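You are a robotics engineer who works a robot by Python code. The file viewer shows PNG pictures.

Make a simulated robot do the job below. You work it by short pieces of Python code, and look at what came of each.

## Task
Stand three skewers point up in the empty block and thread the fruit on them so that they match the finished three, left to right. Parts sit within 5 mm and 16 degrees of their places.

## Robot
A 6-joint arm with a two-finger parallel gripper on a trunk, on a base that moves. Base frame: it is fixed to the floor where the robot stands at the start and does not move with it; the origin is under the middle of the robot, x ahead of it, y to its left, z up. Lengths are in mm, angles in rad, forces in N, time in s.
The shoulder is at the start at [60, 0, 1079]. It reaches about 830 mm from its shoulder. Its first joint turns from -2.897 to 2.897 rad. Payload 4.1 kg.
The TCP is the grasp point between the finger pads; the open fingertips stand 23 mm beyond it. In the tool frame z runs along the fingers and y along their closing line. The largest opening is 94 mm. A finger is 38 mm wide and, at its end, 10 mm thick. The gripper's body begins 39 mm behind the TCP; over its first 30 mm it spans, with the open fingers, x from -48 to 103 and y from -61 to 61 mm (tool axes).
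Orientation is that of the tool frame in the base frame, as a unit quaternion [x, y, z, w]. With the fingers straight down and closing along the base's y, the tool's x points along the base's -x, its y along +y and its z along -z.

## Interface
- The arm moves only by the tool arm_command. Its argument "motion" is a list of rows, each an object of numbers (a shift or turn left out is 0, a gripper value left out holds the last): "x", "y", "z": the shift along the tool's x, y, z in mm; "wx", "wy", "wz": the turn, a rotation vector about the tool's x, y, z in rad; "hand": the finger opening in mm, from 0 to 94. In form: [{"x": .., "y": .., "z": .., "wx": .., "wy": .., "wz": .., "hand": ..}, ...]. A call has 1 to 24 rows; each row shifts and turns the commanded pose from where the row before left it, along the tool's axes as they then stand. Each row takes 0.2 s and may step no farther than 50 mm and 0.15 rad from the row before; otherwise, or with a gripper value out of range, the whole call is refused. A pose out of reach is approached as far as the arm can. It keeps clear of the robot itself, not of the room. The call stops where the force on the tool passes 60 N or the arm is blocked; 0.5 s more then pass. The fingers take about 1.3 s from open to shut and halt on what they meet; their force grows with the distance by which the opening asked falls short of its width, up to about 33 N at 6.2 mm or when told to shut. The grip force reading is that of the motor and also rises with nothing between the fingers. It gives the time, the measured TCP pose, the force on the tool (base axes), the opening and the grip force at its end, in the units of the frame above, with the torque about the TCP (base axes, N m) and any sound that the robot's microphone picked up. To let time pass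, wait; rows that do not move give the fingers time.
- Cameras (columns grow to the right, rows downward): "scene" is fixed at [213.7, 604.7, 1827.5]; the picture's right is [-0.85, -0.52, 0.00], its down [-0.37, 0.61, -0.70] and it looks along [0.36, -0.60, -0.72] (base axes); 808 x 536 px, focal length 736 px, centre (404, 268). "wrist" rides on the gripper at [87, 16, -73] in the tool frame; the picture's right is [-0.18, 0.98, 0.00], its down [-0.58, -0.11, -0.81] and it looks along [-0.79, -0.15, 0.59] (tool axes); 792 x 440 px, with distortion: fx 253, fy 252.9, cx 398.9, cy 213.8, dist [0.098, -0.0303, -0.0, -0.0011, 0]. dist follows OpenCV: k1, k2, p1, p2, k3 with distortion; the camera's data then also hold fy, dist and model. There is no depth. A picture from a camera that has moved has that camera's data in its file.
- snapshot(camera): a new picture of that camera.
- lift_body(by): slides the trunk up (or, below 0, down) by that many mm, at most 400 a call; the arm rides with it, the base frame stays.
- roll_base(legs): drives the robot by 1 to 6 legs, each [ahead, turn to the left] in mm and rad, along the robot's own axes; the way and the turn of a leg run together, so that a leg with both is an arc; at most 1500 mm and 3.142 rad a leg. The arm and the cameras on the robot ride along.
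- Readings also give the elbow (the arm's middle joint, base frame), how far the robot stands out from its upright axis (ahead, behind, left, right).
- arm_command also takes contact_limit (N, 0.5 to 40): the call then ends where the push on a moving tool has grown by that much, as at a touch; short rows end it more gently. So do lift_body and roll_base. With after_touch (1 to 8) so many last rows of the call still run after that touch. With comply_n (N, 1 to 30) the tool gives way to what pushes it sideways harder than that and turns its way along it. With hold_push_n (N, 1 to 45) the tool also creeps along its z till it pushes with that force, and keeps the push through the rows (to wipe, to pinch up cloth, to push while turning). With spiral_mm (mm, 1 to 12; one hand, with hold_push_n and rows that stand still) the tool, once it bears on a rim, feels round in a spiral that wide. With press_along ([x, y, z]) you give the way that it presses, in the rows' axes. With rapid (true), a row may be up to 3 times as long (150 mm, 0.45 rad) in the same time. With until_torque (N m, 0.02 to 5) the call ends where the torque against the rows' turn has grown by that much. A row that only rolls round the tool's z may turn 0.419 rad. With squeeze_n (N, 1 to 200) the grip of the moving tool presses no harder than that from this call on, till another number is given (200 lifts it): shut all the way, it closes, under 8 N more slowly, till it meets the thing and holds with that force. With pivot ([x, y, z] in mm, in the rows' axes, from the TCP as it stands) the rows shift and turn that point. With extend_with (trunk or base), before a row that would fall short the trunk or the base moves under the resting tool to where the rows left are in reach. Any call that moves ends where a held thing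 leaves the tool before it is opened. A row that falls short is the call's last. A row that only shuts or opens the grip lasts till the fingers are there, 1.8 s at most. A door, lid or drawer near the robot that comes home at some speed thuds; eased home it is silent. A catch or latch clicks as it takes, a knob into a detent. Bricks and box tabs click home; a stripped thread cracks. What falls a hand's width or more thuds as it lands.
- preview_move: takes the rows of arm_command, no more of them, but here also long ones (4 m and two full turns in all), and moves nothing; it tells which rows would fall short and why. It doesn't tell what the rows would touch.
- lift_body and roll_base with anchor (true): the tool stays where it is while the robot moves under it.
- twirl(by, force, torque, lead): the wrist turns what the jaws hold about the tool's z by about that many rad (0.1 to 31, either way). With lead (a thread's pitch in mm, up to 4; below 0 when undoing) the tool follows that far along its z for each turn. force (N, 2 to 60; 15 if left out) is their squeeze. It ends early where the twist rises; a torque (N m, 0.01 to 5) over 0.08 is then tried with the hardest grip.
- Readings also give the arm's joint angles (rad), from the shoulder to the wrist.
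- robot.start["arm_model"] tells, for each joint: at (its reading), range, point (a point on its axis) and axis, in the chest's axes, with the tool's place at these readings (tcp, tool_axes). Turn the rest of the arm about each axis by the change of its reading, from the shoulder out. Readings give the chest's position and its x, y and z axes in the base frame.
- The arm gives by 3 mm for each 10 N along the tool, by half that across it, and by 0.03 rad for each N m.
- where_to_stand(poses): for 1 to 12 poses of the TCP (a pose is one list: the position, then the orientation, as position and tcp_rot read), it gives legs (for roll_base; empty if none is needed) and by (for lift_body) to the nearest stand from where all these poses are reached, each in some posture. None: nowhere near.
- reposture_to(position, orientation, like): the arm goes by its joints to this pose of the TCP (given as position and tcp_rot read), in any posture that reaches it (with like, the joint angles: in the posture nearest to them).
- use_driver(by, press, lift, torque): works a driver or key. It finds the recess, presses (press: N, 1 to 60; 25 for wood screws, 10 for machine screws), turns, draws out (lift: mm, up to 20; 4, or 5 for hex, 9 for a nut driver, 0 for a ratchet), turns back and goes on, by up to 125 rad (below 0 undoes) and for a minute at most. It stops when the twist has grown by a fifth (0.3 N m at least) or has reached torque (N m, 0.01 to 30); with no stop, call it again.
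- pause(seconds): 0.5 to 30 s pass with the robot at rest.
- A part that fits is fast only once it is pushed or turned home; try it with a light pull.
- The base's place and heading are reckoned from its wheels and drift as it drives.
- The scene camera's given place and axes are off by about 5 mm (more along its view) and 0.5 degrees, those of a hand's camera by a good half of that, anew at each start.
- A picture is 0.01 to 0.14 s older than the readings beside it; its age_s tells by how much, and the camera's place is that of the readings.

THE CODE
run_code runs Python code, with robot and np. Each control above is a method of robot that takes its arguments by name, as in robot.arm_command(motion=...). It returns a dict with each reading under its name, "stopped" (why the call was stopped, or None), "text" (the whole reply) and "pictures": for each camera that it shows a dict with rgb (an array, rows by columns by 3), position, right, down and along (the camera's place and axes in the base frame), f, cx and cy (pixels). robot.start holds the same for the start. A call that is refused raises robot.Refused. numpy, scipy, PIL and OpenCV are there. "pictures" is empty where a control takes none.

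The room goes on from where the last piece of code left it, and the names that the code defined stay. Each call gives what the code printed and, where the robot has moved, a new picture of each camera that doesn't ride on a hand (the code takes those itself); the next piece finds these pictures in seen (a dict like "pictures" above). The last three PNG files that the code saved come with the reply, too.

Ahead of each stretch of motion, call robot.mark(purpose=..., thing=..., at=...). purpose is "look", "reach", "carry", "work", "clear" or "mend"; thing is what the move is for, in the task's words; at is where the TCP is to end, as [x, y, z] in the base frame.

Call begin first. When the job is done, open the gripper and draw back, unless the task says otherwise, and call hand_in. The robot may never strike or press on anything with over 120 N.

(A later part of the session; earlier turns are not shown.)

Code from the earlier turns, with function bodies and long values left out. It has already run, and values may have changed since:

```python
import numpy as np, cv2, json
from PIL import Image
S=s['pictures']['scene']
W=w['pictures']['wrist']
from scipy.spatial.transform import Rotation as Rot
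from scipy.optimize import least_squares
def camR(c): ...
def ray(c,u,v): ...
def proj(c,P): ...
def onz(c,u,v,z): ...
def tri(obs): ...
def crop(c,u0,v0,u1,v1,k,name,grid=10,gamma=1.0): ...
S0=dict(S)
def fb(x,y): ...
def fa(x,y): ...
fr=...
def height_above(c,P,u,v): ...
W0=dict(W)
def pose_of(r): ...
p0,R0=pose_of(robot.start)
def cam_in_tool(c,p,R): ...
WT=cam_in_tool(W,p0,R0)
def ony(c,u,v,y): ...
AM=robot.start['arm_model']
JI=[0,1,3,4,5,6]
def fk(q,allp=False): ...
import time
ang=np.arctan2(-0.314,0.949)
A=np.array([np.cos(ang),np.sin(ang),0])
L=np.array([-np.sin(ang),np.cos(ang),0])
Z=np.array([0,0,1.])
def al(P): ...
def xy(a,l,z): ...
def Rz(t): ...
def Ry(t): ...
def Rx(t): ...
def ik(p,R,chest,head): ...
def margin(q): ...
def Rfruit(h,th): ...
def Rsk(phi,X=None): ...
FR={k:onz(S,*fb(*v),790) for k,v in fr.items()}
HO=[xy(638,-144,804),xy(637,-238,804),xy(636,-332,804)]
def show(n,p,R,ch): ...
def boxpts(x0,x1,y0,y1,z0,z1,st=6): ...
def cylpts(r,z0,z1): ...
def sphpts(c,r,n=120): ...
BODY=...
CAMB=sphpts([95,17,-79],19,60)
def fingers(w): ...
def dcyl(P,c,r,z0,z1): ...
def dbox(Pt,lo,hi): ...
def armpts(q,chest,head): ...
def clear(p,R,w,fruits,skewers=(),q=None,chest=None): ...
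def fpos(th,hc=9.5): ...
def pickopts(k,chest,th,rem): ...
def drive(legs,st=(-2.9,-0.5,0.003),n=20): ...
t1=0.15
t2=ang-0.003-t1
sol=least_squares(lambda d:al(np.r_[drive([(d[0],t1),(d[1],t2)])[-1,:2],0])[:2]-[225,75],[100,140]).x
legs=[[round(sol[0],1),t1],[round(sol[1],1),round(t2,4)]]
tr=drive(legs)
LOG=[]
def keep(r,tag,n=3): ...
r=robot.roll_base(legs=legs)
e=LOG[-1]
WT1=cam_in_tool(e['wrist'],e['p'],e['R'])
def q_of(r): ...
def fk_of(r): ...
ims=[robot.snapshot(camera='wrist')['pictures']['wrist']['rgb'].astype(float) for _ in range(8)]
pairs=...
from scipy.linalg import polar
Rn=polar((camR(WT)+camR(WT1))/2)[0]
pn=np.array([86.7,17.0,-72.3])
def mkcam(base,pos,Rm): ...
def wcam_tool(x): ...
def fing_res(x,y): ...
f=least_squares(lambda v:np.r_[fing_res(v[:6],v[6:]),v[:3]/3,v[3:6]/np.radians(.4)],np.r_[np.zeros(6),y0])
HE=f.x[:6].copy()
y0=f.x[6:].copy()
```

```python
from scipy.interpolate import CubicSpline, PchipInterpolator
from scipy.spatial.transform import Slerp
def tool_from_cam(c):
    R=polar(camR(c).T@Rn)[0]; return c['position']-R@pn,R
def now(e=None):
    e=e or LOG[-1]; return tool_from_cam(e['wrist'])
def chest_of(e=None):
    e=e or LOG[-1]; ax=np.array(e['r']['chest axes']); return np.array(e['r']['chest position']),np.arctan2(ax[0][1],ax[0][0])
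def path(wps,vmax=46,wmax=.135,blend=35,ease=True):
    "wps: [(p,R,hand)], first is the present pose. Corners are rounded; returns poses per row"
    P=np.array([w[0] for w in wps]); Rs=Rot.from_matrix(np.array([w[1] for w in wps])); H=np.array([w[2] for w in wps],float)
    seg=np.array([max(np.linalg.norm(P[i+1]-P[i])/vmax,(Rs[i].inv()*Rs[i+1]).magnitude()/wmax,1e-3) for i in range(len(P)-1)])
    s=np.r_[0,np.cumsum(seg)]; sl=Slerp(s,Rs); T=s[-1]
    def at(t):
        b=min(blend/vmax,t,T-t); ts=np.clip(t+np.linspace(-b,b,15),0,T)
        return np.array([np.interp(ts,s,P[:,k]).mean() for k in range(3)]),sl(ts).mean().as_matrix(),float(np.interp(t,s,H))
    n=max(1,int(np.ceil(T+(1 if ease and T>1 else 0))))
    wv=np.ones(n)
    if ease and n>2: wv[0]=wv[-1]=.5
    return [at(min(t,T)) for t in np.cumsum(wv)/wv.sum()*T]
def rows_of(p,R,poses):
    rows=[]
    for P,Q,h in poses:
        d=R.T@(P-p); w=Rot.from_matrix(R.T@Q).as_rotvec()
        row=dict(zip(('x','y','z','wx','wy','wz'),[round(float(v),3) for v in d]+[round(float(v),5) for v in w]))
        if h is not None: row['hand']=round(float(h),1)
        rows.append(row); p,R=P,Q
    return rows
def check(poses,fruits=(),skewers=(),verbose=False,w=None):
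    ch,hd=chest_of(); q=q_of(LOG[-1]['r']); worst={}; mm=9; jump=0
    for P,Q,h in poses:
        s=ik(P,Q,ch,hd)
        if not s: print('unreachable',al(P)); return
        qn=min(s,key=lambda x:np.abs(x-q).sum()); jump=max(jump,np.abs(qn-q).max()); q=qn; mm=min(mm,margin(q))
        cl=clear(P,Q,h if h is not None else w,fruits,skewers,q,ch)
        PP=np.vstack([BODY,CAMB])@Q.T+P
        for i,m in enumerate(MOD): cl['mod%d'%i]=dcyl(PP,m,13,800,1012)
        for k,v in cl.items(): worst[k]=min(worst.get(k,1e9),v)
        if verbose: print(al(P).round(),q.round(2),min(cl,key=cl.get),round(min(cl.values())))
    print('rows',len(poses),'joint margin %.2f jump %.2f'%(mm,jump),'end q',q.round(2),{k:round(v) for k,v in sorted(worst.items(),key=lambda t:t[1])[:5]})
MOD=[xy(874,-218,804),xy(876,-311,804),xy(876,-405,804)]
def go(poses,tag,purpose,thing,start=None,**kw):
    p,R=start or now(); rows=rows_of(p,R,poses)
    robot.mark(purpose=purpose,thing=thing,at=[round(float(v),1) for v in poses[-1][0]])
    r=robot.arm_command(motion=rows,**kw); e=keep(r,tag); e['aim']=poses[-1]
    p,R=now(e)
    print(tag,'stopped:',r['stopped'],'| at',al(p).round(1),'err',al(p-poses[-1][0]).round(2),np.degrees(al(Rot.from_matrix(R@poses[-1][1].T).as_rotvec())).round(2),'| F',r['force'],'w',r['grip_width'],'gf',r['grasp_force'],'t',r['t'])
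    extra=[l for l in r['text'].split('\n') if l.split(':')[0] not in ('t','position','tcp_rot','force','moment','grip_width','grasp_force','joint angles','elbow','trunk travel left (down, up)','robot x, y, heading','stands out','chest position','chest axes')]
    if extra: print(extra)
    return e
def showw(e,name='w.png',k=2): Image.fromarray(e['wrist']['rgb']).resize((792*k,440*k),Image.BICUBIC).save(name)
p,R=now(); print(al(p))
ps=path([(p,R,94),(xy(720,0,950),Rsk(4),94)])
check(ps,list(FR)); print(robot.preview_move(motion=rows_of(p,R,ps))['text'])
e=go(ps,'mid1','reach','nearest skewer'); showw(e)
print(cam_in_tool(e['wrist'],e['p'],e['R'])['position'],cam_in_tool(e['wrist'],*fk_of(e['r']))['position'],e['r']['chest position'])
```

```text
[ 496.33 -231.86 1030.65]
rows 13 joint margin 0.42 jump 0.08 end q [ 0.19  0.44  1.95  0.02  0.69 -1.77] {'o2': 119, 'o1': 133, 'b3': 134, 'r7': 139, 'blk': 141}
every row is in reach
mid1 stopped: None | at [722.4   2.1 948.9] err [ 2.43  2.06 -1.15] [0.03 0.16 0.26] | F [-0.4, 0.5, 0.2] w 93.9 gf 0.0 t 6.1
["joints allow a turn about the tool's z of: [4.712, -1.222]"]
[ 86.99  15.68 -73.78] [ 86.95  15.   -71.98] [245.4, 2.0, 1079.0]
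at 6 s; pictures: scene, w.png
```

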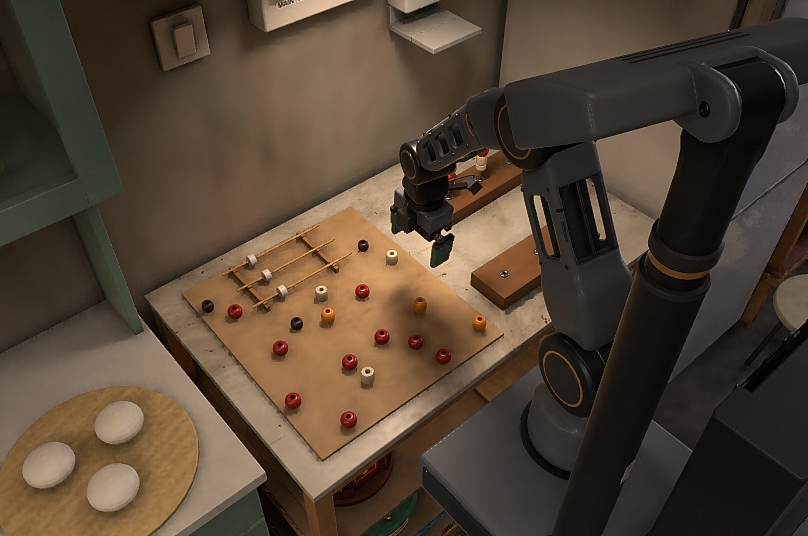

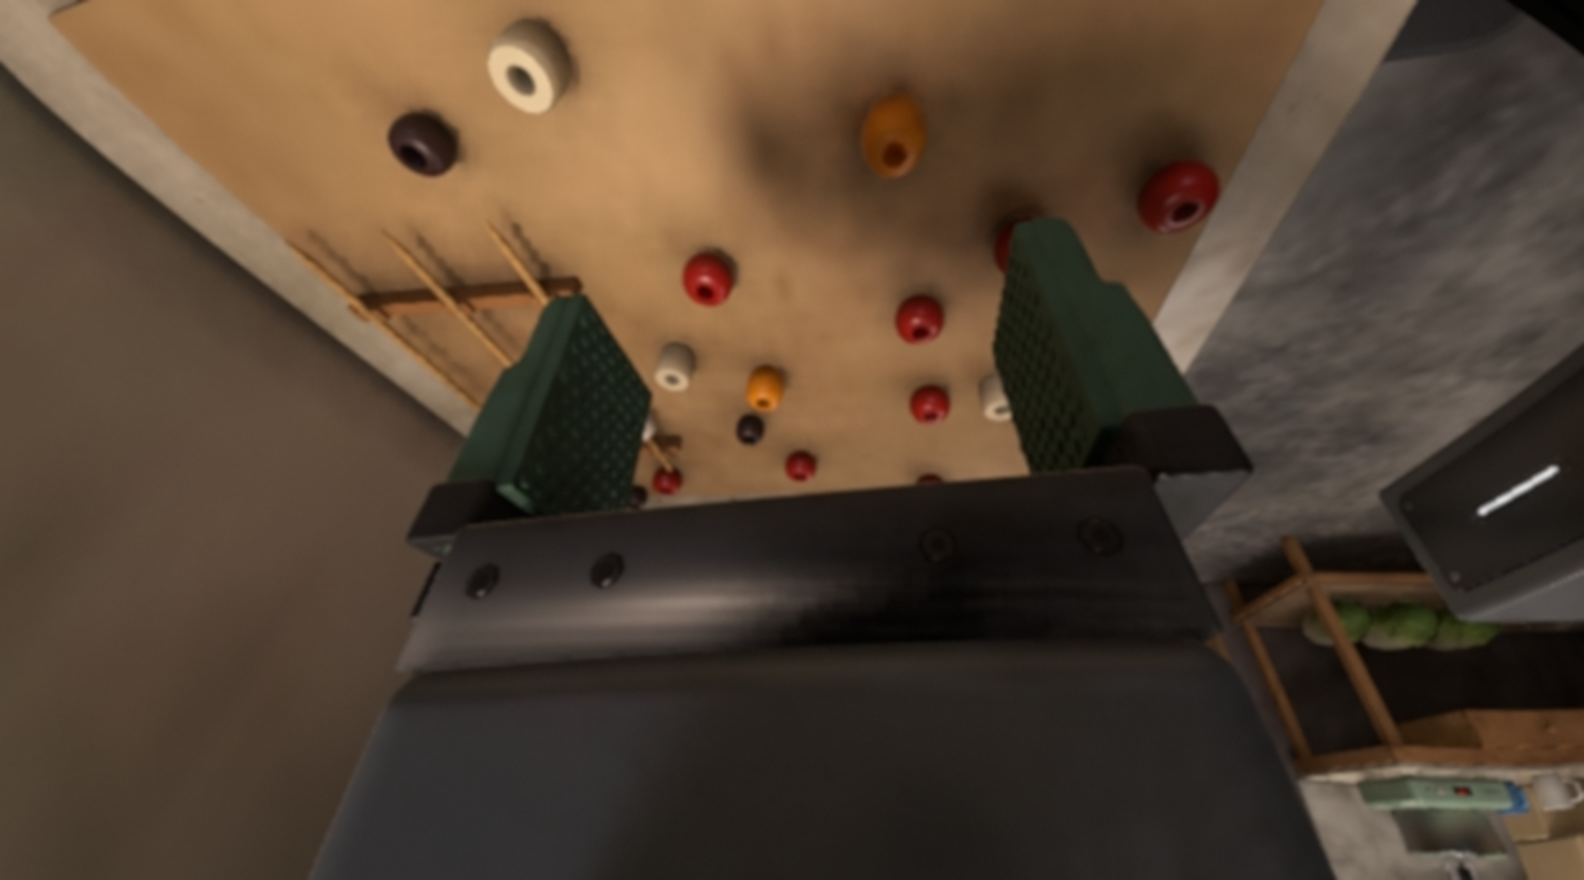

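```python
from scipy.ndimage import map_coordinates
def tool_est(e):
    "mean of the three pose readings"
    pc,Rc=tool_from_cam(e['wrist']); pf,Rf=fk_of(e['r'])
    return (pc+e['p']+pf)/3,Rot.from_matrix([Rc,e['R'],Rf]).mean().as_matrix()
for g in LOG:
    pm,Rm=tool_est(g)
    for n,(p,R) in {'cam':tool_from_cam(g['wrist']),'tcp':(g['p'],g['R']),'fk':fk_of(g['r'])}.items():
        print(g['tag'],n,al(p-pm),np.degrees(al(Rot.from_matrix(R@Rm.T).as_rotvec())))
# chain of commands from the exact start posture
ch,hd=chest_of(LOG[1]); pc0=Rz(hd)@np.array(AM['tcp'])+ch; Rc0=Rz(hd)@polar(np.array(AM['tool_axes']).T)[0]
pa,Ra=tool_from_cam(LOG[1]['wrist']); aim=LOG[2]['aim']
pc1=pc0+Rc0@Ra.T@(aim[0]-pa); Rc1=Rc0@Ra.T@aim[1]
pm,Rm=tool_est(LOG[2]); print('cmd',al(pc1-pm),np.degrees(al(Rot.from_matrix(Rc1@Rm.T).as_rotvec())))
def wcam(e,he=None,dp=None):
    he=HE if he is None else he
    p,R=tool_est(e) if 'pe' not in e else (e['pe'],e['Re'])
    if dp is not None: p=p+dp[:3]; R=Rot.from_rotvec(dp[3:6]).as_matrix()@R
    c=wcam_tool(he); return mkcam(e['wrist'],p+R@c['position'],camR(c)@R.T)
for g in LOG: g['pe'],g['Re']=tool_est(g)
def overlay(c,pts,name,k=2,box=None):
    u0,v0,u1,v1=box or (0,0,c['rgb'].shape[1],c['rgb'].shape[0])
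    a=crop(c,u0,v0,u1,v1,k,None,grid=0)
    for n,P in pts.items():
        if (np.atleast_2d(P)[0]-c['position'])@c['along']<20: continue
        for uv in np.atleast_2d(proj(c,P)):
            x,y=int((uv[0]-u0+.5)*k),int((uv[1]-v0+.5)*k)
            if abs(x)<5000 and abs(y)<5000: cv2.circle(a,(x,y),2,(0,255,255),-1)
        if abs(x)<5000 and abs(y)<5000 and n[0]!='_': cv2.putText(a,n,(x+8,y),0,.5,(0,255,255),1)
    Image.fromarray(a).save(name)
overlay(wcam(LOG[2]),FR,'a.png'); overlay(wcam(LOG[1]),{**FR,'h':np.array(HO)},'b.png')
```

```text
start cam [ 0.17  0.42 -0.68] [-0.05  0.04  0.04]
start tcp [-0.17 -0.47  0.23] [ 0.02 -0.03 -0.02]
start fk [-0.    0.05  0.45] [ 0.03 -0.01 -0.02]
stand cam [-0.11  0.39  0.02] [ 0.01 -0.02 -0.01]
stand tcp [ 0.8  -0.33 -0.13] [-0.03  0.06  0.05]
stand fk [-0.69 -0.07  0.11] [ 0.01 -0.04 -0.04]
mid1 cam [ 0.92 -0.2   0.38] [-0.04  0.08  0.04]
mid1 tcp [ 0.19  0.07 -1.07] [ 0.   -0.09 -0.14]
mid1 fk [-1.1   0.14  0.69] [0.03 0.01 0.1 ]
cmd [-1.51 -2.68  1.7 ] [-0.09 -0.11 -0.24]
at 6 s; pictures: a.png, b.png
```

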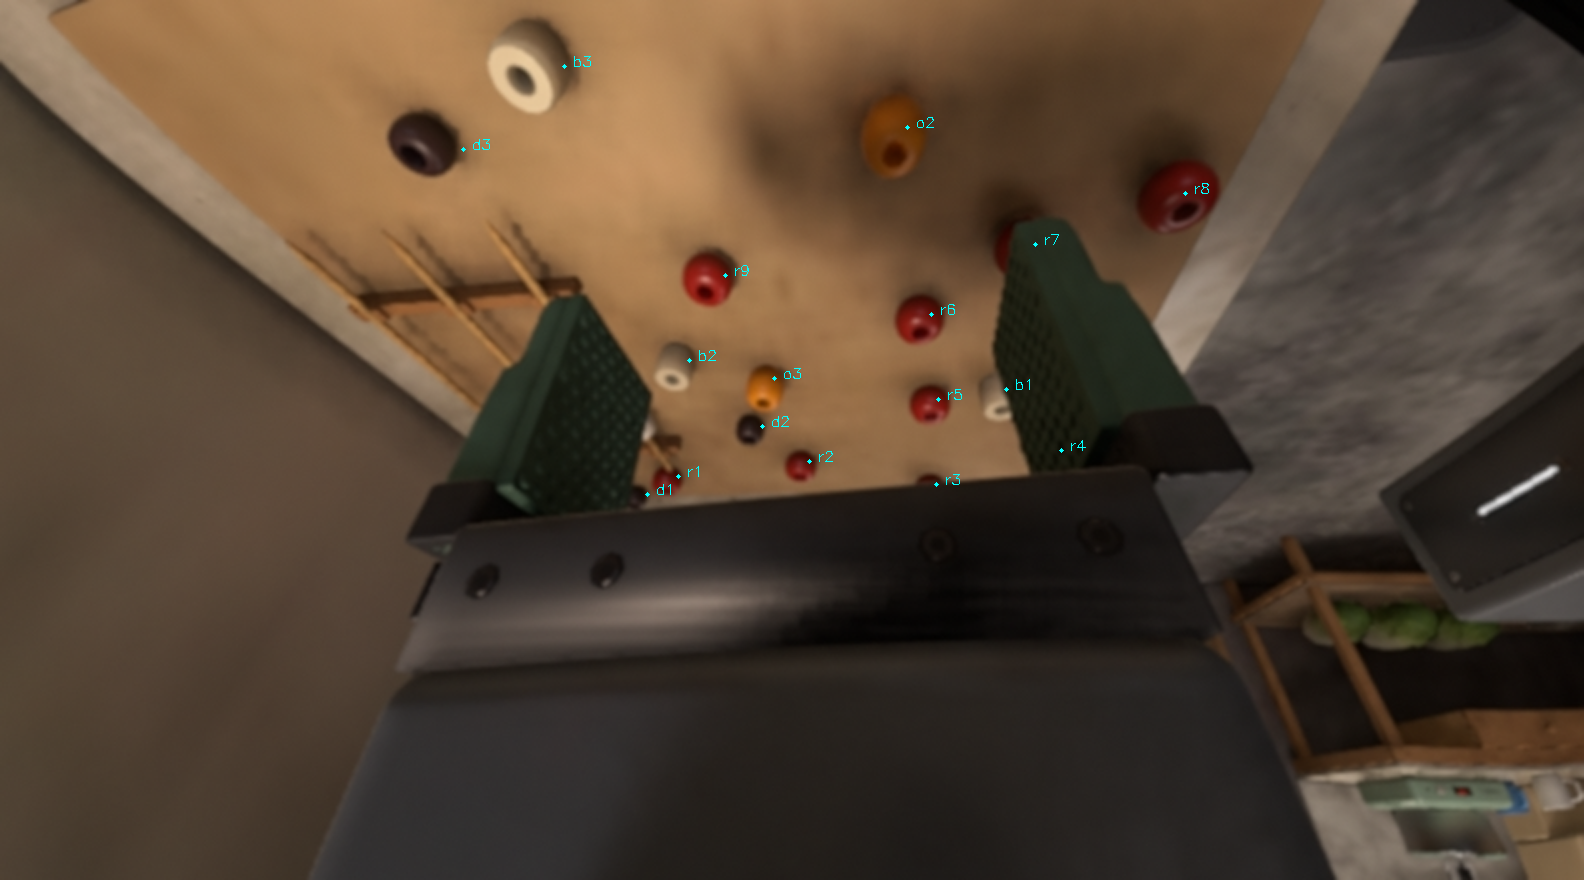

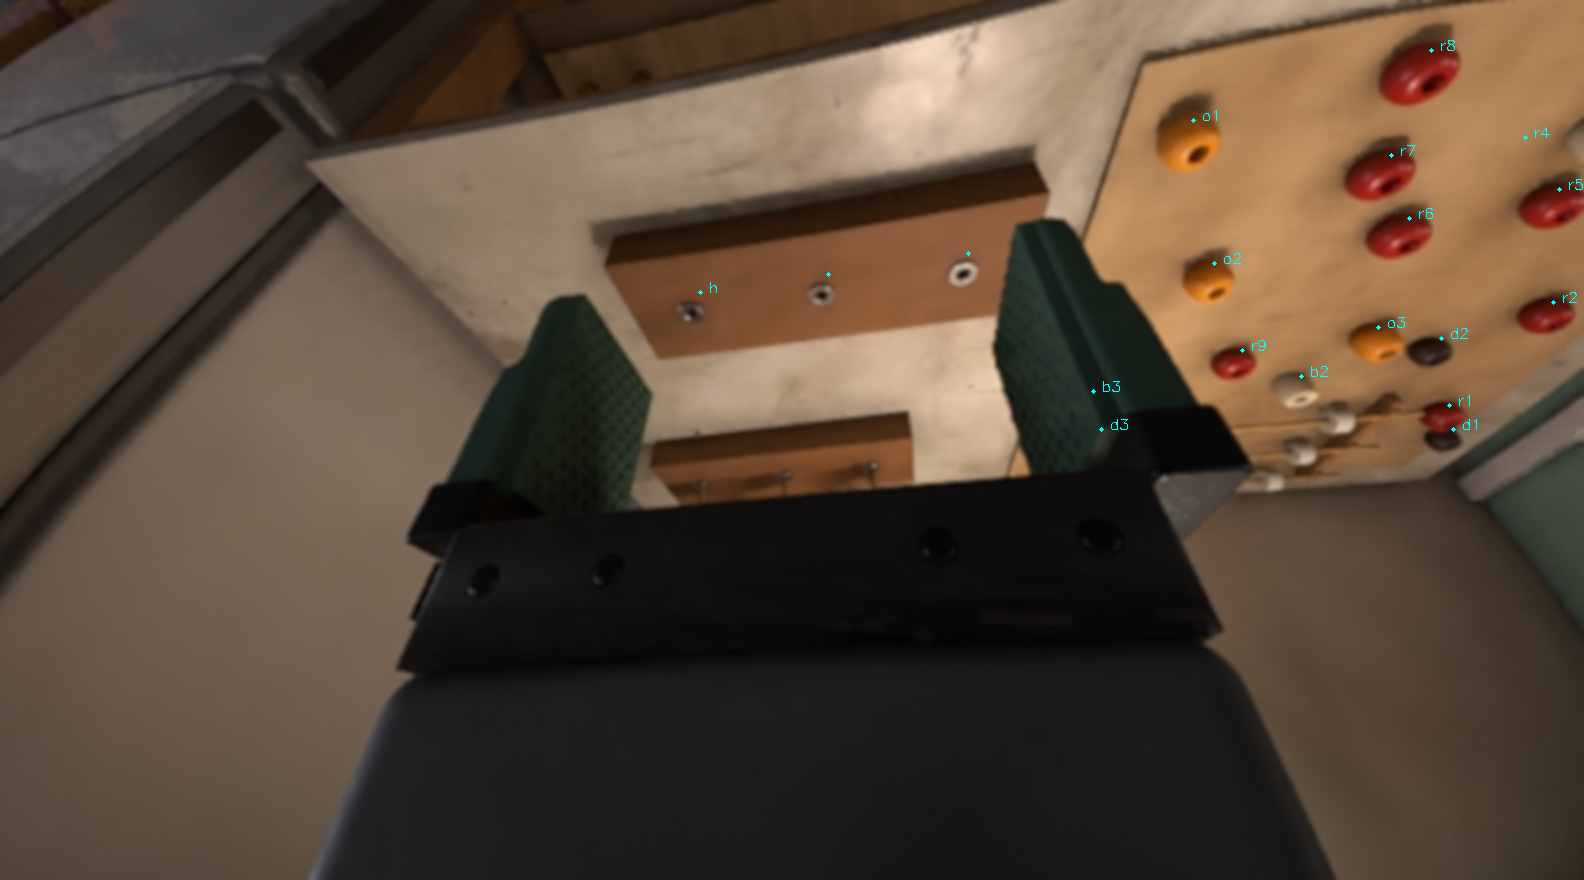

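```python
# ---- shapes: (radius, half height of ellipsoid, centre height)
SH={'r':[12.7,12.2,11.6],'o':[11.5,15,14],'d':[10,11,10.3],'b':[11,12,12]}
def outline3d(c,C,t,n=40,sh=None,axis=Z):
    a,b,_=(sh or SH)[t]; o=c['position']; ph=np.linspace(0,2*np.pi,n,endpoint=False)
    Q=Rot.align_vectors([axis],[Z])[0].as_matrix() if axis is not Z else np.eye(3)
    if t!='b':
        s=np.array([a,a,b]); v=Q.T@(o-C)/s; d=np.linalg.norm(v); w=v/d
        u1=np.cross(w,[.3,.9,.1]);u1/=np.linalg.norm(u1);u2=np.cross(w,u1)
        return C+((w/d+np.sqrt(1-1/d**2)*(np.outer(np.cos(ph),u1)+np.outer(np.sin(ph),u2)))*s)@Q.T
    v=Q.T@(o-C); az=np.arctan2(v[1],v[0]); rr=np.hypot(v[0],v[1])
    if rr<=a*1.02: return C+np.c_[a*np.cos(ph),a*np.sin(ph),np.full(n,b)]@Q.T
    be=np.arccos(a/rr); m=n//5; k=(n-2*m)//2
    t1=az+np.linspace(be,2*np.pi-be,k); t2=az+np.linspace(-be,be,k); zz=np.linspace(b,-b,m+2)[1:-1]
    Pp=np.vstack([np.c_[a*np.cos(t1),a*np.sin(t1),np.full(k,b)],np.c_[np.full(m,a*np.cos(az-be)),np.full(m,a*np.sin(az-be)),zz],np.c_[a*np.cos(t2),a*np.sin(t2),np.full(k,-b)],np.c_[np.full(m,a*np.cos(az+be)),np.full(m,a*np.sin(az+be)),zz[::-1]]])
    return C+Pp@Q.T
def edges(c,C,t,rng=3.,n=40,axis=Z):
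    "edge points near the predicted outline: index, pixel, normal"
    uv=proj(c,outline3d(c,C,t,n,axis=axis)); tg=np.roll(uv,-1,0)-np.roll(uv,1,0); nr=np.c_[tg[:,1],-tg[:,0]]; nr/=np.linalg.norm(nr,axis=1)[:,None]+1e-9
    nr*=np.sign(((uv-uv.mean(0))*nr).sum(1))[:,None]
    im=c['rgb'].astype(float); ss=np.arange(-rng-1.5,rng+1.51,.25); out=[]
    for i in range(len(uv)):
        q=uv[i]+ss[:,None]*nr[i]
        if q.min()<1 or q[:,0].max()>im.shape[1]-2 or q[:,1].max()>im.shape[0]-2: continue
        pr=np.stack([map_coordinates(im[...,k],[q[:,1],q[:,0]],order=1) for k in range(3)],1)
        ci,co=pr[:3].mean(0),pr[-3:].mean(0)
        ch=lambda x:x/(x.sum()+1e-6)
        ri,gi,bi=ch(ci)
        if t=='r' and not (ri>.58 and gi<.24): continue
        if t=='o' and not (ri>.5 and bi<.15 and gi>.25): continue
        if t=='d' and not (ci.sum()<.7*co.sum() and gi<.33): continue
        if t=='b' and not (bi>ch(co)[2]+.015): continue
        if t in 'ro':
            w=ci-co*(ci@co)/(co@co)
            if np.linalg.norm(w)<9: continue
        else:
            w=ci-co
            if np.linalg.norm(w)<25: continue
        s=(pr-co)@w/((ci-co)@w); g=-np.gradient(s); g=np.convolve(g,np.ones(5)/5,'same'); g[:4]=0; g[-4:]=0
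        j=np.argmax(g); lo,hi=max(0,j-6),min(len(ss),j+7); gg=np.maximum(g[lo:hi]-.3*g[j],0)
        if g[j]<.04: continue
        out.append((i,uv[i]+nr[i]*(gg@ss[lo:hi]/gg.sum()),nr[i]))
    return out
def occluded(e,c,P):
    "is P hidden behind the hand (wrist pictures)"
    p,R=e['pe'],e['Re']; o=R.T@(c['position']-p); Q=(np.atleast_2d(P)-p)@R; w=e['r']['grip_width']/2; occ=np.zeros(len(Q),bool)
    for lo,hi in [([-20,w-.5,-39],[20,w+15.5,24]),([-20,-w-15.5,-39],[20,-w+.5,24]),([-30,-48,-120],[26.5,48,-38])]:
        d=Q-o; t0=(np.array(lo)-o)/d; t1=(np.array(hi)-o)/d
        tn=np.minimum(t0,t1).max(1); tf=np.maximum(t0,t1).min(1); occ|=(tn<tf)&(tn<.995)&(tf>0)
    return occ
h2=lambda x,y:((x+.5)/2-.5,(y+.5)/2-.5)
PO=[]  # point observations (view, name, u, v, sigma); view 'S' is the scene camera
for k,v in fr.items(): PO.append(('S',k,*fb(*v),.7))
for k,v in {'o1':(1189,142),'r8':(1420,73),'r7':(1380,175),'r6':(1399,236),'o2':(1209,280),'r9':(1233,363),'b2':(1295,390),'o3':(1376,343),'d2':(1430,351),'r2':(1546,315),'r1':(1443,416)}.items(): PO.append((1,k,*h2(*v),1.))
for k,v in {'b3':(529,66),'d3':(422,144),'o2':(893,137),'r8':(1179,196),'r9':(708,278),'r6':(919,319),'b2':(675,367),'o3':(765,389),'d2':(750,429),'r5':(930,404),'r2':(801,466),'r1':(667,481)}.items(): PO.append((2,k,*h2(*v),1.))
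for k,v in {'o1':(480,193),'o2':(484.7,226.5),'r4':(647,202.5)}.items(): PO.append((0,k,*v,1.))
PO+=[('S','h0',503.7,273.1,.3),('S','h1',537.5,250.9,.3),('S','h2',569.2,230.4,.3),(1,'h0',*h2(963,273),.4),(1,'h1',*h2(821,294),.4),(1,'h2',*h2(690.5,312.5),.4),(0,'h0',412.1,211.4,.4),(0,'h1',361.7,207.6,.4)]
PO+=[('S','c2',*fa(523,1143),.6),(1,'c2',*h2(1049,192),.7),(0,'c2',440.7,197.2,.7),('S','c3',*fa(1001,820),.6),(1,'c3',*h2(606,267),.7),('S','c4',*fa(836,710),.6),(1,'c4',*h2(658,360),.7),('S','c1',*fa(357,1015),.6),(0,'c1',429.7,225,.7)]
PO+=[('S','bd3',*fb(1335,556),.6),(1,'bd3',*h2(1143,64),.7),(0,'bd3',470.5,170.5,.7),('S','bd4',*fb(611,1058),.6),(0,'bd4',694,191.5,1.),('S','bd2',*fb(722,46),.6),(2,'bd2',*h2(52,19),1.)]
PO+=[('S','tip1',319.3,224.2,.7),('S','tip2',334.9,238.2,.7),('S','tip3',351.8,252.1,.7),(2,'tip1',*h2(287,240),1),(2,'tip2',*h2(383,231),1),(2,'tip3',*h2(488,221),1)]
PO+=[('S','col1',251.2,259.3,.4),('S','col2',266.1,274.3,.4),('S','col3',281.5,290.3,.4),(1,'col3',*h2(1337,419),1),(1,'col2',*h2(1300,452),1),('S','butt1',221.8,274.8,.5),('S','butt2',236.2,290.4,.5),('S','butt3',252.1,306.7,.5)]
PTS={k:FR[k].copy() for k in FR}
for v,k,u_,v_,s_ in PO:
    if k not in PTS and v=='S': PTS[k]=onz(S,u_,v_,804 if k[0] in 'hc' and k[:3]!='col' else 777 if k[:2]=='bd' else 794)
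ST8={'he':HE.copy(),'y':y0.copy(),'sc':np.zeros(6),'odo':np.zeros(3),'dp':{}, 'zb':777.,'zh':804.,'zs':794.}
def scam(x=None,odo=None,rgb=None):
    x=ST8['sc'] if x is None else x; odo=ST8['odo'] if odo is None else odo
    Ro=Rz(odo[2]); c=mkcam(S0,Ro@(S['position']+x[:3])+[odo[0],odo[1],0],camR(S)@Rot.from_rotvec(x[3:]).as_matrix().T@Ro.T)
    if rgb is not None: c['rgb']=rgb
    return c
def vcam(v,st=None):
    st=st or ST8
    if v=='S': return scam(st['sc'],st['odo'])
    c=wcam(LOG[v],st['he'],st['dp'].get(v))
    if v==0:
        o=st['odo']; Ro=Rz(o[2]); c=mkcam(c,Ro@c['position']+[o[0],o[1],0],camR(c)@Ro.T)
    return c
EO={}  # (view,fruit) -> edges
def bundle(verbose=True,fitshape=True):
    views=sorted({v for v,*_ in PO if v!='S'}|{v for v,_ in EO if v!='S'}); names=list(PTS)
    def unpack(x):
        st={'he':x[:6],'y':x[6:19],'sc':x[19:25],'odo':x[25:28],'zb':x[28],'zh':x[29],'zs':x[30]}; sh={t:x[31+3*i:34+3*i] for i,t in enumerate('rodb')}; i=43
        st['dp']={v:x[i+6*j:i+6*j+6] for j,v in enumerate(views)}; i+=6*len(views)
        return st,sh,{k:x[i+3*j:i+3*j+3] for j,k in enumerate(names)}
    x0=np.r_[ST8['he'],ST8['y'],ST8['sc'],ST8['odo'],ST8['zb'],ST8['zh'],ST8['zs'],np.concatenate([SH[t] for t in 'rodb']),np.concatenate([ST8['dp'].get(v,np.zeros(6)) for v in views]),np.concatenate([PTS[k] for k in names])]
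    def res(x,split=False):
        st,sh,P=unpack(x); C={v:vcam(v,st) for v in views+['S']}; R1=[];R2=[]
        for v,k,u_,v_,s_ in PO:
            if (v,k) in EO: s_=3
            R1.append((proj(C[v],P[k])-[u_,v_])/s_)
        for (v,k),(idx,uv,nr) in EO.items():
            R2.append(((proj(C[v],outline3d(C[v],P[k],k[0],sh=sh))[idx]-uv)*nr).sum(1)/1.0)
        pr=[fing_res(st['he'],st['y']),st['he'][:3]/3,st['he'][3:]/np.radians(.35),st['sc'][:3]/7,st['sc'][3:]/np.radians(.6),st['odo']/[15,15,.02]]
        for v in views: pr+=[st['dp'][v][:3]/.5,st['dp'][v][3:]/np.radians(.07)]
        for k in names:
            if k in FR: pr.append([(P[k][2]-st['zb']-sh[k[0]][2])/.2])
            elif k[:2]=='bd': pr.append([(P[k][2]-st['zb'])/.3])
            elif k[:3] in('tip','col','but'): pr.append([(P[k][2]-st['zs'])/.3])
            elif k[0]=='h': pr.append([(P[k][2]-st['zh'])/.2])
            elif k[0]=='c': pr.append([(P[k][2]-st['zh']+1.5)/1.])
        for t in 'rodb': pr.append([(sh[t][0]-SH0[t][0])/2,(sh[t][1]-SH0[t][1])/2,(sh[t][2]-(sh[t][1]*np.sqrt(1-(4/sh[t][0])**2) if t!='b' else sh[t][1]))/.3])
        if split: return R1,R2
        return np.concatenate(R1+R2+[np.ravel(p) for p in pr])
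    f=least_squares(res,x0,loss='soft_l1',f_scale=1.5,x_scale='jac',max_nfev=12)
    st,sh,P=unpack(f.x); ST8.update(st); PTS.update(P); SH.update({t:list(v) for t,v in sh.items()})
    if verbose:
        R1,R2=res(f.x,True)
        print('he',pn+st['he'][:3],np.degrees(st['he'][3:]),'sc',st['sc'][:3],np.degrees(st['sc'][3:]),'odo',st['odo'][:2],np.degrees(st['odo'][2]).round(2),'zb %.1f zh %.1f zs %.1f'%(st['zb'],st['zh'],st['zs']),'pad',st['y'][:3])
        print({t:np.round(v,1).tolist() for t,v in SH.items()}); print({v:np.r_[d[:3],np.degrees(d[3:])].round(2).tolist() for v,d in st['dp'].items()})
        print('bad pts',[(o[0],o[1],(r*o[4]).round(1).tolist()) for o,r in zip(PO,R1) if np.abs(r).max()>2],'edge rms',np.sqrt(np.mean(np.concatenate(R2)**2)) if R2 else None)
SH0={t:list(v) for t,v in SH.items()}
def add_edges(v,names,rng=2.5):
    c=vcam(v)
    for k in names:
        if (PTS[k]-c['position'])@c['along']<30: continue
        E=edges(c,PTS[k],k[0],rng)
        if v!='S' and E:
            oc=occluded(LOG[v],wcam(LOG[v],ST8['he']),outline3d(c,PTS[k],k[0])); oc=oc|np.roll(oc,1)|np.roll(oc,-1); E=[x for x in E if not oc[x[0]]]
        if len(E)>=14: EO[(v,k)]=tuple(np.array([x[i] for x in E]) for i in range(3))
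        else: EO.pop((v,k),None)
t0=time.time(); bundle(); print(time.time()-t0)
```

```text
he [ 84.63  15.56 -72.26] [-0.02  0.19 -0.02] sc [ 0.08 -0.18  0.4 ] [-0.01 -0.    0.  ] odo [-0.06  0.21] 0.01 zb 777.2 zh 804.1 zs 794.0 pad [ 17.81  22.35 -27.84]
{'r': [13.0, 12.4, 12.0], 'o': [11.2, 14.9, 13.9], 'd': [10.5, 11.3, 10.5], 'b': [11.0, 12.1, 12.1]}
{0: [-0.55, 1.56, -1.05, 0.09, 0.16, 0.12], 1: [-2.33, 1.83, -2.67, 0.1, 0.43, 0.14], 2: [-1.68, 1.23, -1.41, 0.07, 0.18, 0.19]}
bad pts [(2, 'b3', [10.5, 0.3]), (2, 'd3', [11.6, 0.4]), (2, 'r8', [-2.6, 0.3]), (2, 'r9', [2.8, -0.3]), (2, 'b2', [2.4, -1.8]), (2, 'o3', [1.0, -2.5]), ('S', 'h1', [0.3, -0.7]), (1, 'h0', [0.2, -2.6]), (1, 'h1', [0.7, -2.5]), (1, 'h2', [2.8, -3.9]), (0, 'h0', [1.3, -1.8]), (0, 'h1', [1.3, -2.4]), ('S', 'c2', [-0.1, -1.3]), (1, 'c3', [2.5, -4.6]), (1, 'c4', [2.8, -3.9]), (0, 'c1', [2.2, -1.6]), ('S', 'bd3', [0.2, -2.3]), (2, 'bd2', [14.2, 0.1]), (2, 'tip1', [9.5, 0.4]), (2, 'tip2', [10.2, 0.5]), (2, 'tip3', [7.1, -0.1])] edge rms None
10.084840536117554
at 6 s; pictures: none, as the robot has not moved
```

```python
for it in range(2):
    add_edges('S',FR,1.5); add_edges(1,[k for k in FR if k not in('r4','r3','d1')],2); add_edges(2,FR,2.5); add_edges(0,['o1','o2','r4'],2)
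    bundle(verbose=it==1)
print({k:al(v).round(1).tolist() for k,v in PTS.items()})
def ov(v,name,k=2,box=None,names=None):
    c=vcam(v); pts={'_'+n:(outline3d(c,P,n[0],20) if n in FR else P) for n,P in PTS.items() if names is None or n in names}
    overlay(c,pts,name,k,box)
ov(2,'a.png',3,(130,0,630,270))
```

```text
he [ 85.15  15.26 -72.02] [ 0.07 -0.2  -0.1 ] sc [-4.95  4.87  4.22] [-0.58 -0.1   0.18] odo [3.34 1.18] 0.04 zb 784.2 zh 815.1 zs 801.9 pad [ 17.91  22.1  -27.91]
{'r': [13.3, 13.3, 13.0], 'o': [12.5, 16.8, 15.9], 'd': [11.3, 13.0, 11.6], 'b': [9.9, 12.9, 13.0]}
{0: [0.03, -0.02, 0.14, -0.01, -0.01, -0.01], 1: [0.06, 0.7, -0.22, -0.01, 0.03, -0.02], 2: [-0.06, -0.71, 0.05, 0.02, -0.0, 0.08]}
bad pts [] edge rms 0.4814706369292468
{'d1': [955.4, 327.9, 795.8], 'r1': [909.3, 296.6, 797.3], 'd2': [811.5, 223.9, 795.7], 'r2': [781.4, 279.5, 797.1], 'r3': [673.4, 325.5, 797.2], 'r4': [583.3, 276.6, 797.2], 'r5': [677.2, 203.6, 797.1], 'b1': [633.9, 197.5, 797.2], 'r6': [685.2, 124.2, 797.2], 'r7': [637.1, 85.1, 797.2], 'r8': [580.8, 68.8, 797.2], 'o1': [593.1, -31.2, 800.0], 'o2': [697.3, 22.0, 800.1], 'r9': [797.6, 82.0, 797.2], 'o3': [786.5, 170.7, 800.0], 'b2': [841.9, 145.8, 797.3], 'd3': [897.7, 1.4, 795.8], 'b3': [832.1, -19.5, 797.2], 'h0': [644.6, -147.2, 815.1], 'h1': [644.5, -243.0, 815.2], 'h2': [644.5, -339.0, 815.1], 'c2': [599.0, -103.3, 813.0], 'c3': [599.3, -380.9, 813.7], 'c4': [688.3, -382.6, 813.5], 'c1': [687.8, -101.8, 813.3], 'bd3': [555.5, -60.3, 784.1], 'bd4': [557.6, 348.5, 784.2], 'bd2': [1024.1, -61.0, 784.2], 'tip1': [1002.0, 34.1, 801.8], 'tip2': [947.2, 34.5, 801.9], 'tip3': [890.7, 34.6, 801.9], 'col1': [1003.5, 200.7, 801.9], 'col2': [948.4, 201.1, 801.9], 'col3': [893.0, 202.0, 802.0], 'butt1': [1003.3, 267.6, 801.9], 'butt2':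 [949.1, 267.9, 801.9], 'butt3': [893.8, 266.9, 801.9]}
at 6 s; pictures: a.png
```

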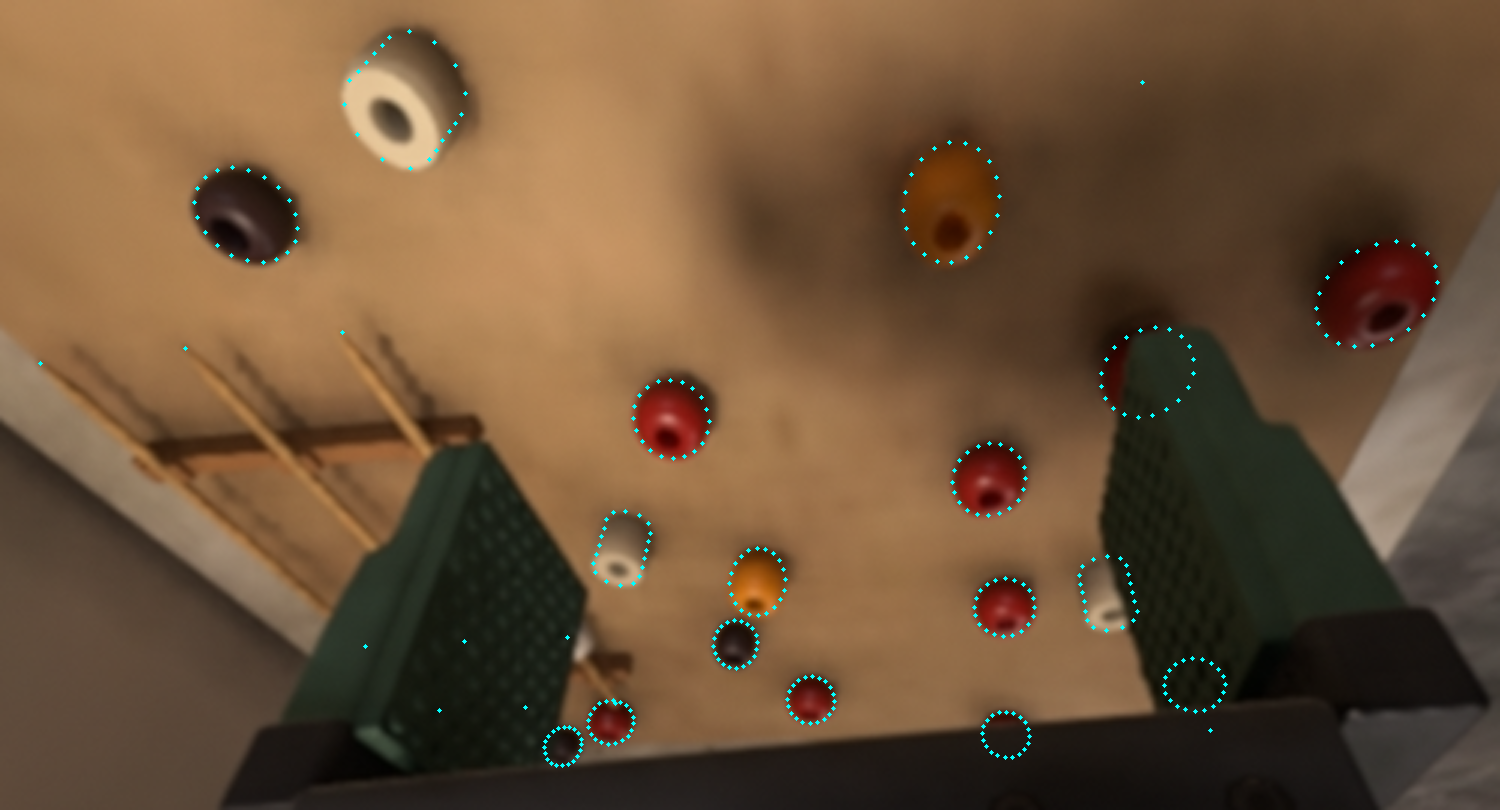

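```python
import inspect
def edges(c,C,t,rng=3.,n=40,axis=Z):
    uv=proj(c,outline3d(c,C,t,n,axis=axis)); tg=np.roll(uv,-1,0)-np.roll(uv,1,0); nr=np.c_[tg[:,1],-tg[:,0]]; nr/=np.linalg.norm(nr,axis=1)[:,None]+1e-9
    nr*=np.sign(((uv-uv.mean(0))*nr).sum(1))[:,None]
    im=c['rgb'].astype(float); ss=np.arange(-rng-1.5,rng+1.51,.25); out=[]; ch=lambda x:x/(x.sum()+1e-6)
    for i in range(len(uv)):
        q=uv[i]+ss[:,None]*nr[i]
        if q.min()<1 or q[:,0].max()>im.shape[1]-2 or q[:,1].max()>im.shape[0]-2: continue
        pr=np.stack([map_coordinates(im[...,k],[q[:,1],q[:,0]],order=1) for k in range(3)],1)
        ci,co=pr[:3].mean(0),pr[-3:].mean(0); ri,gi,bi=ch(ci)
        if t=='r' and not (ri>.58 and gi<.24): continue
        if t=='o' and not (ri>.5 and bi<.15 and gi>.25): continue
        if t=='d' and not (ci.sum()<.7*co.sum() and gi<.33): continue
        if t=='b' and not (bi>ch(co)[2]+.015): continue
        if t in 'ro' or (t=='b' and ci.sum()<1.3*co.sum()):
            w=ci-co*(ci@co)/(co@co)
            if np.linalg.norm(w)<(9 if t!='b' else 5): continue
        else:
            w=ci-co
            if np.linalg.norm(w)<25: continue
        s=(pr-co)@w/((ci-co)@w); g=-np.gradient(s); g=np.convolve(g,np.ones(5)/5,'same'); g[:4]=0; g[-4:]=0
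        j=np.argmax(g); lo,hi=max(0,j-6),min(len(ss),j+7); gg=np.maximum(g[lo:hi]-.3*g[j],0)
        if g[j]<.04: continue
        out.append((i,uv[i]+nr[i]*(gg@ss[lo:hi]/gg.sum()),nr[i]))
    return out
EXTRA=[]  # further residual blocks: (keys, function(values))
def bundle(verbose=True,iters=5):
    views=sorted({v for v,*_ in PO if v!='S'}|{v for v,_ in EO if v!='S'}|{k[1] for ks,_ in EXTRA for k in ks if isinstance(k,tuple) and k[0]=='dp'})
    V={'he':ST8['he'],'y':ST8['y'],'sc':ST8['sc'],'odo':ST8['odo'],'zz':np.array([ST8['zb'],ST8['zh'],ST8['zs']])}
    for t in 'rodb': V['sh',t]=np.array(SH[t])
    for v in views: V['dp',v]=ST8['dp'].get(v,np.zeros(6))
    for k in PTS: V['P',k]=PTS[k]
    V={k:np.array(v,float) for k,v in V.items()}; off={};n=0
    for k,v in V.items(): off[k]=n;n+=len(v)
    cache={}
    def cam(v):
        key=(v,)+tuple(V[k].tobytes() for k in ckeys(v))
        if key not in cache: cache[key]=vcam(v,{'he':V['he'],'sc':V['sc'],'odo':V['odo'],'dp':{v:V.get(('dp',v))}})
        return cache[key]
    def ckeys(v): return ['sc','odo'] if v=='S' else ['he',('dp',v)]+(['odo'] if v==0 else [])
    B=[]
    for v,k,u_,v_,s_ in PO:
        B.append((ckeys(v)+[('P',k)],lambda v=v,k=k,uv=(u_,v_),s=(3 if (v,k) in EO else s_):(proj(cam(v),V['P',k])-uv)/s,('pt',v,k)))
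    for (v,k),(idx,uv,nr) in EO.items():
        B.append((ckeys(v)+[('P',k),('sh',k[0])],lambda v=v,k=k,idx=idx,uv=uv,nr=nr:((proj(cam(v),outline3d(cam(v),V['P',k],k[0],sh={k[0]:V['sh',k[0]]}))[idx]-uv)*nr).sum(1)/(1.0 if k[0]!='b' else 1.6),('ed',v,k)))
    B.append((['he','y'],lambda:np.r_[fing_res(V['he'],V['y']),V['he'][:3]/3,V['he'][3:]/np.radians(.35)],('fing',)))
    B.append((['sc','odo'],lambda:np.r_[V['sc'][:3]/7,V['sc'][3:]/np.radians(.6),V['odo']/[10,10,.02]],('pri',)))
    for v in views: B.append(([('dp',v)],lambda v=v:np.r_[V['dp',v][:3]/.5,V['dp',v][3:]/np.radians(.07)],('pri',)))
    for k in PTS:
        if k in FR: B.append(([('P',k),'zz',('sh',k[0])],lambda k=k:np.array([(V['P',k][2]-V['zz'][0]-V['sh',k[0]][2])/.2]),('pri',)))
        else:
            j,o,s=(0,0,.3) if k[:2]=='bd' else (2,0,.3) if k[:3] in('tip','col','but') else (1,0,.2) if k[0]=='h' else (1,-1,1) if k[0]=='c' else (None,0,0)
            if j is not None: B.append(([('P',k),'zz'],lambda k=k,j=j,o=o,s=s:np.array([(V['P',k][2]-V['zz'][j]-o)/s]),('pri',)))
    for t in 'rodb': B.append(([('sh',t)],lambda t=t:(lambda s:np.array([(s[0]-SH0[t][0])/2,(s[1]-SH0[t][1])/2,(s[2]-(s[1]*np.sqrt(1-(4/s[0])**2) if t!='b' else s[1]))/.3]))(V['sh',t]),('pri',)))
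    for ks,fn in EXTRA: B.append((ks,lambda fn=fn:np.atleast_1d(fn(V,cam)),('ex',)))
    for it in range(iters):
        H=np.eye(n)*1e-6; g=np.zeros(n); cache.clear()
        for ks,fn,_ in B:
            r=fn(); J=[];ix=[]
            for k in ks:
                for j in range(len(V[k])):
                    o=V[k][j]; V[k][j]=o+1e-5; J.append((fn()-r)/1e-5); V[k][j]=o; ix.append(off[k]+j)
            J=np.array(J).T; w=1/np.sqrt(1+(r/1.5)**2); H[np.ix_(ix,ix)]+=J.T@(J*w[:,None]); g[ix]+=J.T@(r*w)
        d=-np.linalg.solve(H,g)
        for k in V: V[k]=V[k]+d[off[k]:off[k]+len(V[k])]
        if np.abs(d).max()<.03: break
    ST8.update(he=V['he'],y=V['y'],sc=V['sc'],odo=V['odo'],zb=V['zz'][0],zh=V['zz'][1],zs=V['zz'][2],dp={v:V['dp',v] for v in views})
    for k in PTS: PTS[k]=V['P',k]
    for t in 'rodb': SH[t]=list(V['sh',t])
    sd=np.sqrt(np.diag(np.linalg.inv(H))); ST8['sd']={k:sd[off[k]:off[k]+len(V[k])] for k in V}
    if verbose:
        st=ST8
        print('it',it,'he',pn+st['he'][:3],np.degrees(st['he'][3:]),'sd',st['sd']['he'][:3],np.degrees(st['sd']['he'][3:]),'\nsc',st['sc'][:3],np.degrees(st['sc'][3:]),'odo',st['odo'][:2],np.degrees(st['odo'][2]).round(2),'zb %.1f zh %.1f zs %.1f'%(st['zb'],st['zh'],st['zs']),st['sd']['zz'],'pad',st['y'][:3])
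        print({t:np.round(v,1).tolist() for t,v in SH.items()}); print({v:np.r_[d[:3],np.degrees(d[3:])].round(2).tolist() for v,d in list(st['dp'].items())[-6:]})
        print('bad',[(b[2],b[1]().round(1).tolist()) for b in B if b[2][0]=='pt' and np.abs(b[1]()).max()>2],'edge rms',np.sqrt(np.mean(np.concatenate([b[1]() for b in B if b[2][0]=='ed'])**2)).round(2))
SH['b']=[11.5,12.5,12.5]
for it in range(2):
    add_edges('S',FR,1.5); add_edges(1,[k for k in FR if k not in('r4','r3','d1')],2); add_edges(2,FR,2.5); add_edges(0,['o1','o2','r4'],2)
    t0=time.time(); bundle(verbose=it==1,iters=8)
print(time.time()-t0,{k:al(v).round(1).tolist() for k,v in PTS.items()})
ov(2,'a.png',3,(130,0,630,270))
```

```text
it 4 he [ 85.19  15.27 -71.99] [ 0.07 -0.23 -0.1 ] sd [0.26 0.24 1.14] [0.06 0.08 0.11] 
sc [-4.04  5.5   4.16] [-0.61 -0.07  0.17] odo [3.34 1.14] 0.04 zb 784.5 zh 815.3 zs 802.0 [1.47 1.59 1.62] pad [ 17.92  22.09 -27.9 ]
{'r': [13.3, 13.2, 12.8], 'o': [12.5, 16.9, 15.8], 'd': [11.3, 13.0, 11.5], 'b': [9.7, 12.4, 13.5]}
{0: [0.03, -0.02, 0.15, -0.01, -0.01, -0.01], 1: [0.08, 0.72, -0.17, -0.01, 0.03, -0.01], 2: [-0.09, -0.73, 0.0, 0.02, -0.01, 0.07]}
bad [] edge rms 0.43
2.1883819103240967 {'d1': [954.7, 328.1, 796.0], 'r1': [909.3, 296.6, 797.4], 'd2': [811.5, 223.9, 795.8], 'r2': [781.4, 279.5, 797.2], 'r3': [673.4, 325.6, 797.3], 'r4': [583.4, 276.6, 797.3], 'r5': [677.3, 203.6, 797.2], 'b1': [632.9, 197.9, 798.1], 'r6': [685.2, 124.2, 797.3], 'r7': [637.2, 85.1, 797.3], 'r8': [580.8, 68.9, 797.3], 'o1': [593.1, -31.2, 800.3], 'o2': [697.3, 22.1, 800.3], 'r9': [797.5, 81.9, 797.3], 'o3': [786.5, 170.6, 800.2], 'b2': [842.9, 146.7, 798.1], 'd3': [897.7, 1.4, 795.9], 'b3': [832.2, -20.0, 798.0], 'h0': [644.6, -147.2, 815.3], 'h1': [644.5, -243.0, 815.3], 'h2':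 [644.5, -339.1, 815.3], 'c2': [598.9, -103.3, 813.4], 'c3': [599.0, -380.6, 814.3], 'c4': [688.0, -382.3, 814.2], 'c1': [687.5, -101.7, 813.8], 'bd3': [555.5, -60.4, 784.4], 'bd4': [557.6, 348.5, 784.5], 'bd2': [1023.8, -61.0, 784.5], 'tip1': [1002.0, 34.1, 801.9], 'tip2': [947.2, 34.4, 801.9], 'tip3': [890.7, 34.5, 802.0], 'col1': [1003.4, 200.7, 802.0], 'col2': [948.3, 201.2, 802.0], 'col3': [892.9, 202.0, 802.0], 'butt1': [1003.1, 267.7, 802.0], 'butt2': [949.0, 267.9, 802.0], 'butt3': [893.6, 266.9, 802.0]}
at 6 s; pictures: a.png
```

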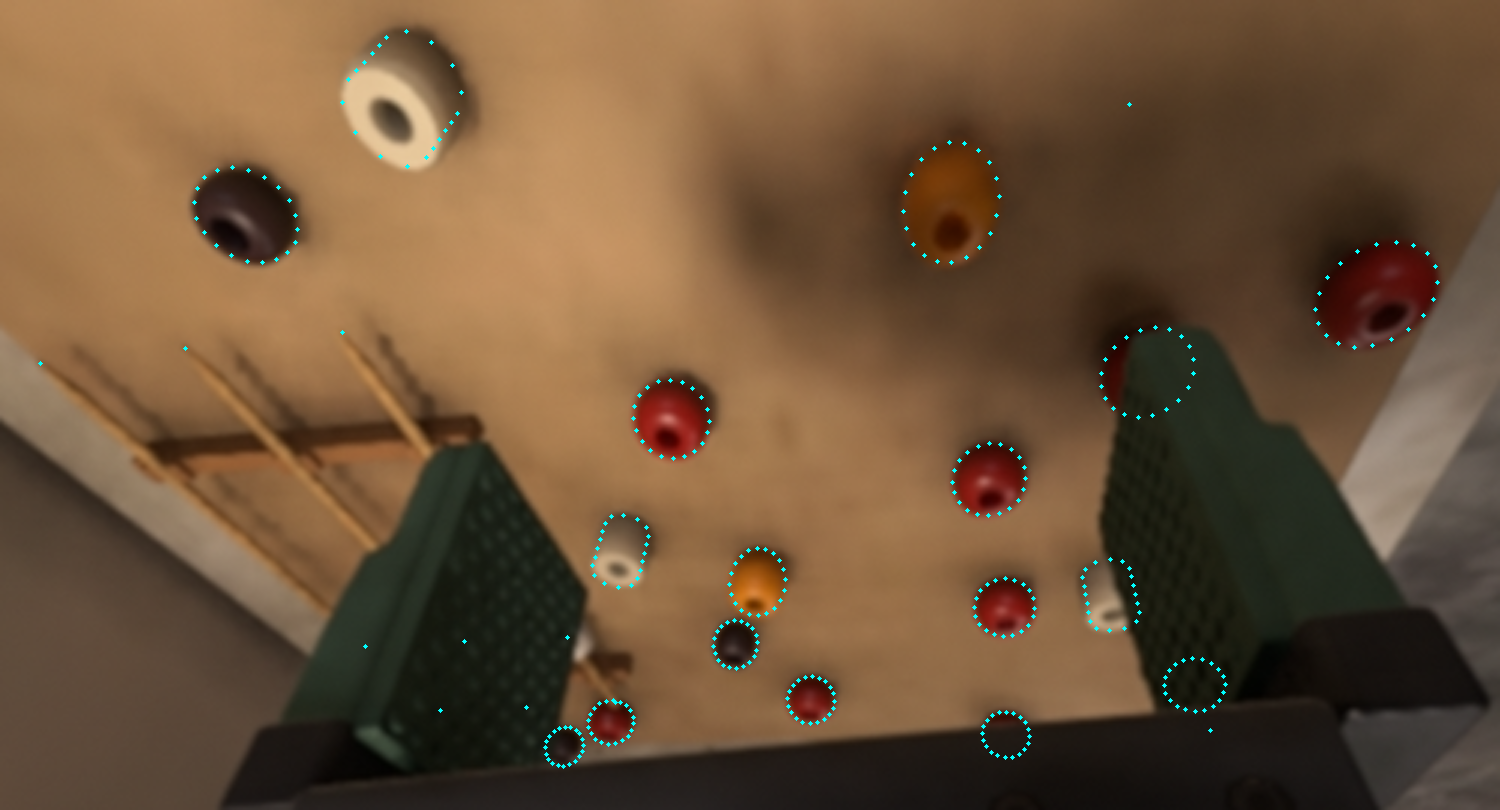

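```python
ZB=784.5
for k in FR: FR[k]=PTS[k].copy()
HO=[PTS['h%d'%i].copy() for i in range(3)]
DIM={'r':(13.3,26),'o':(12.5,32),'d':(11.3,23),'b':(11.7,26)}
sc=scam()
print('bars',[al(onz(sc,*p,802)).round() for p in [(229,268),(267,305),(298,232),(336,267)]])
MOD=[onz(sc,*fa(*v),815.3) for v in [(245,634),(398,543),(546,458)]]; print(al(np.array(MOD)))
for b,ts in [(0,[(247,580),(249,540),(252,492),(255,443),(258,398),(261,348),(264,287),(268,226)]),(1,[(405,489),(432,228),(437,139)]),(2,[(553,404),(587,130),(596,66)])]:
    print([round(height_above(sc,MOD[b],*fa(*t))[2],1) for t in ts])
BOXES={'bar1':([872,236,770],[1022,252,805]),'bar2':([872,76,770],[1022,92,805]),'blk':([598,-383,770],[689,-101,816]),'mblk':([838,-462,770],[930,-176,816])}
def now(e=None):
    e=e or LOG[-1]; v=[i for i,g in enumerate(LOG) if g is e][0]
    if 'pe' not in e: e['pe'],e['Re']=tool_est(e)
    d=ST8['dp'].get(v,np.zeros(6)); return e['pe']+d[:3],Rot.from_rotvec(d[3:]).as_matrix()@e['Re']
def skaxis(i):
    b,t=PTS['butt%d'%i],PTS['tip%d'%i]; X=t-b; X[2]=0; return b,X/np.linalg.norm(X)
b,X=skaxis(3); Rg=Rsk(10,X); G=b+100*X; pg=G-14.5*Rg[:,2]
p,R=now()
ps=path([(p,R,94),(pg-75*Rg[:,2]-30*L-25*A,Rg,40),(pg-42*Rg[:,2],Rg,28)],blend=25)
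check(ps,list(FR))
e=go(ps,'pre3','reach','nearest skewer'); showw(e)
```

```text
bars [array([1010.,  247.,  802.]), array([879., 243., 802.]), array([1010.,   83.,  802.]), array([877.,  84., 802.])]
[[ 883.73 -222.75  815.3 ]
 [ 886.64 -317.58  815.3 ]
 [ 888.03 -412.93  815.3 ]]
[np.float64(844.9), np.float64(866.4), np.float64(891.7), np.float64(916.8), np.float64(939.4), np.float64(964.0), np.float64(993.2), np.float64(1021.6)]
[np.float64(845.2), np.float64(979.3), np.float64(1021.4)]
[np.float64(845.4), np.float64(986.7), np.float64(1017.4)]
rows 7 joint margin 0.66 jump 0.15 end q [-0.15  1.    1.25 -0.04  0.71 -1.37] {'b2': 22, 'o3': 54, 'bar1': 57, 'd2': 58, 'r9': 58}
pre3 stopped: None | at [883.1 163.4 859.1] err [ 0.53 -3.66  1.51] [-0.33  0.12 -0.1 ] | F [-0.2, 0.5, -0.3] w 27.7 gf 0.0 t 8.0
["joints allow a turn about the tool's z of: [4.363, -1.571]"]
at 8 s; pictures: scene, w.png
```

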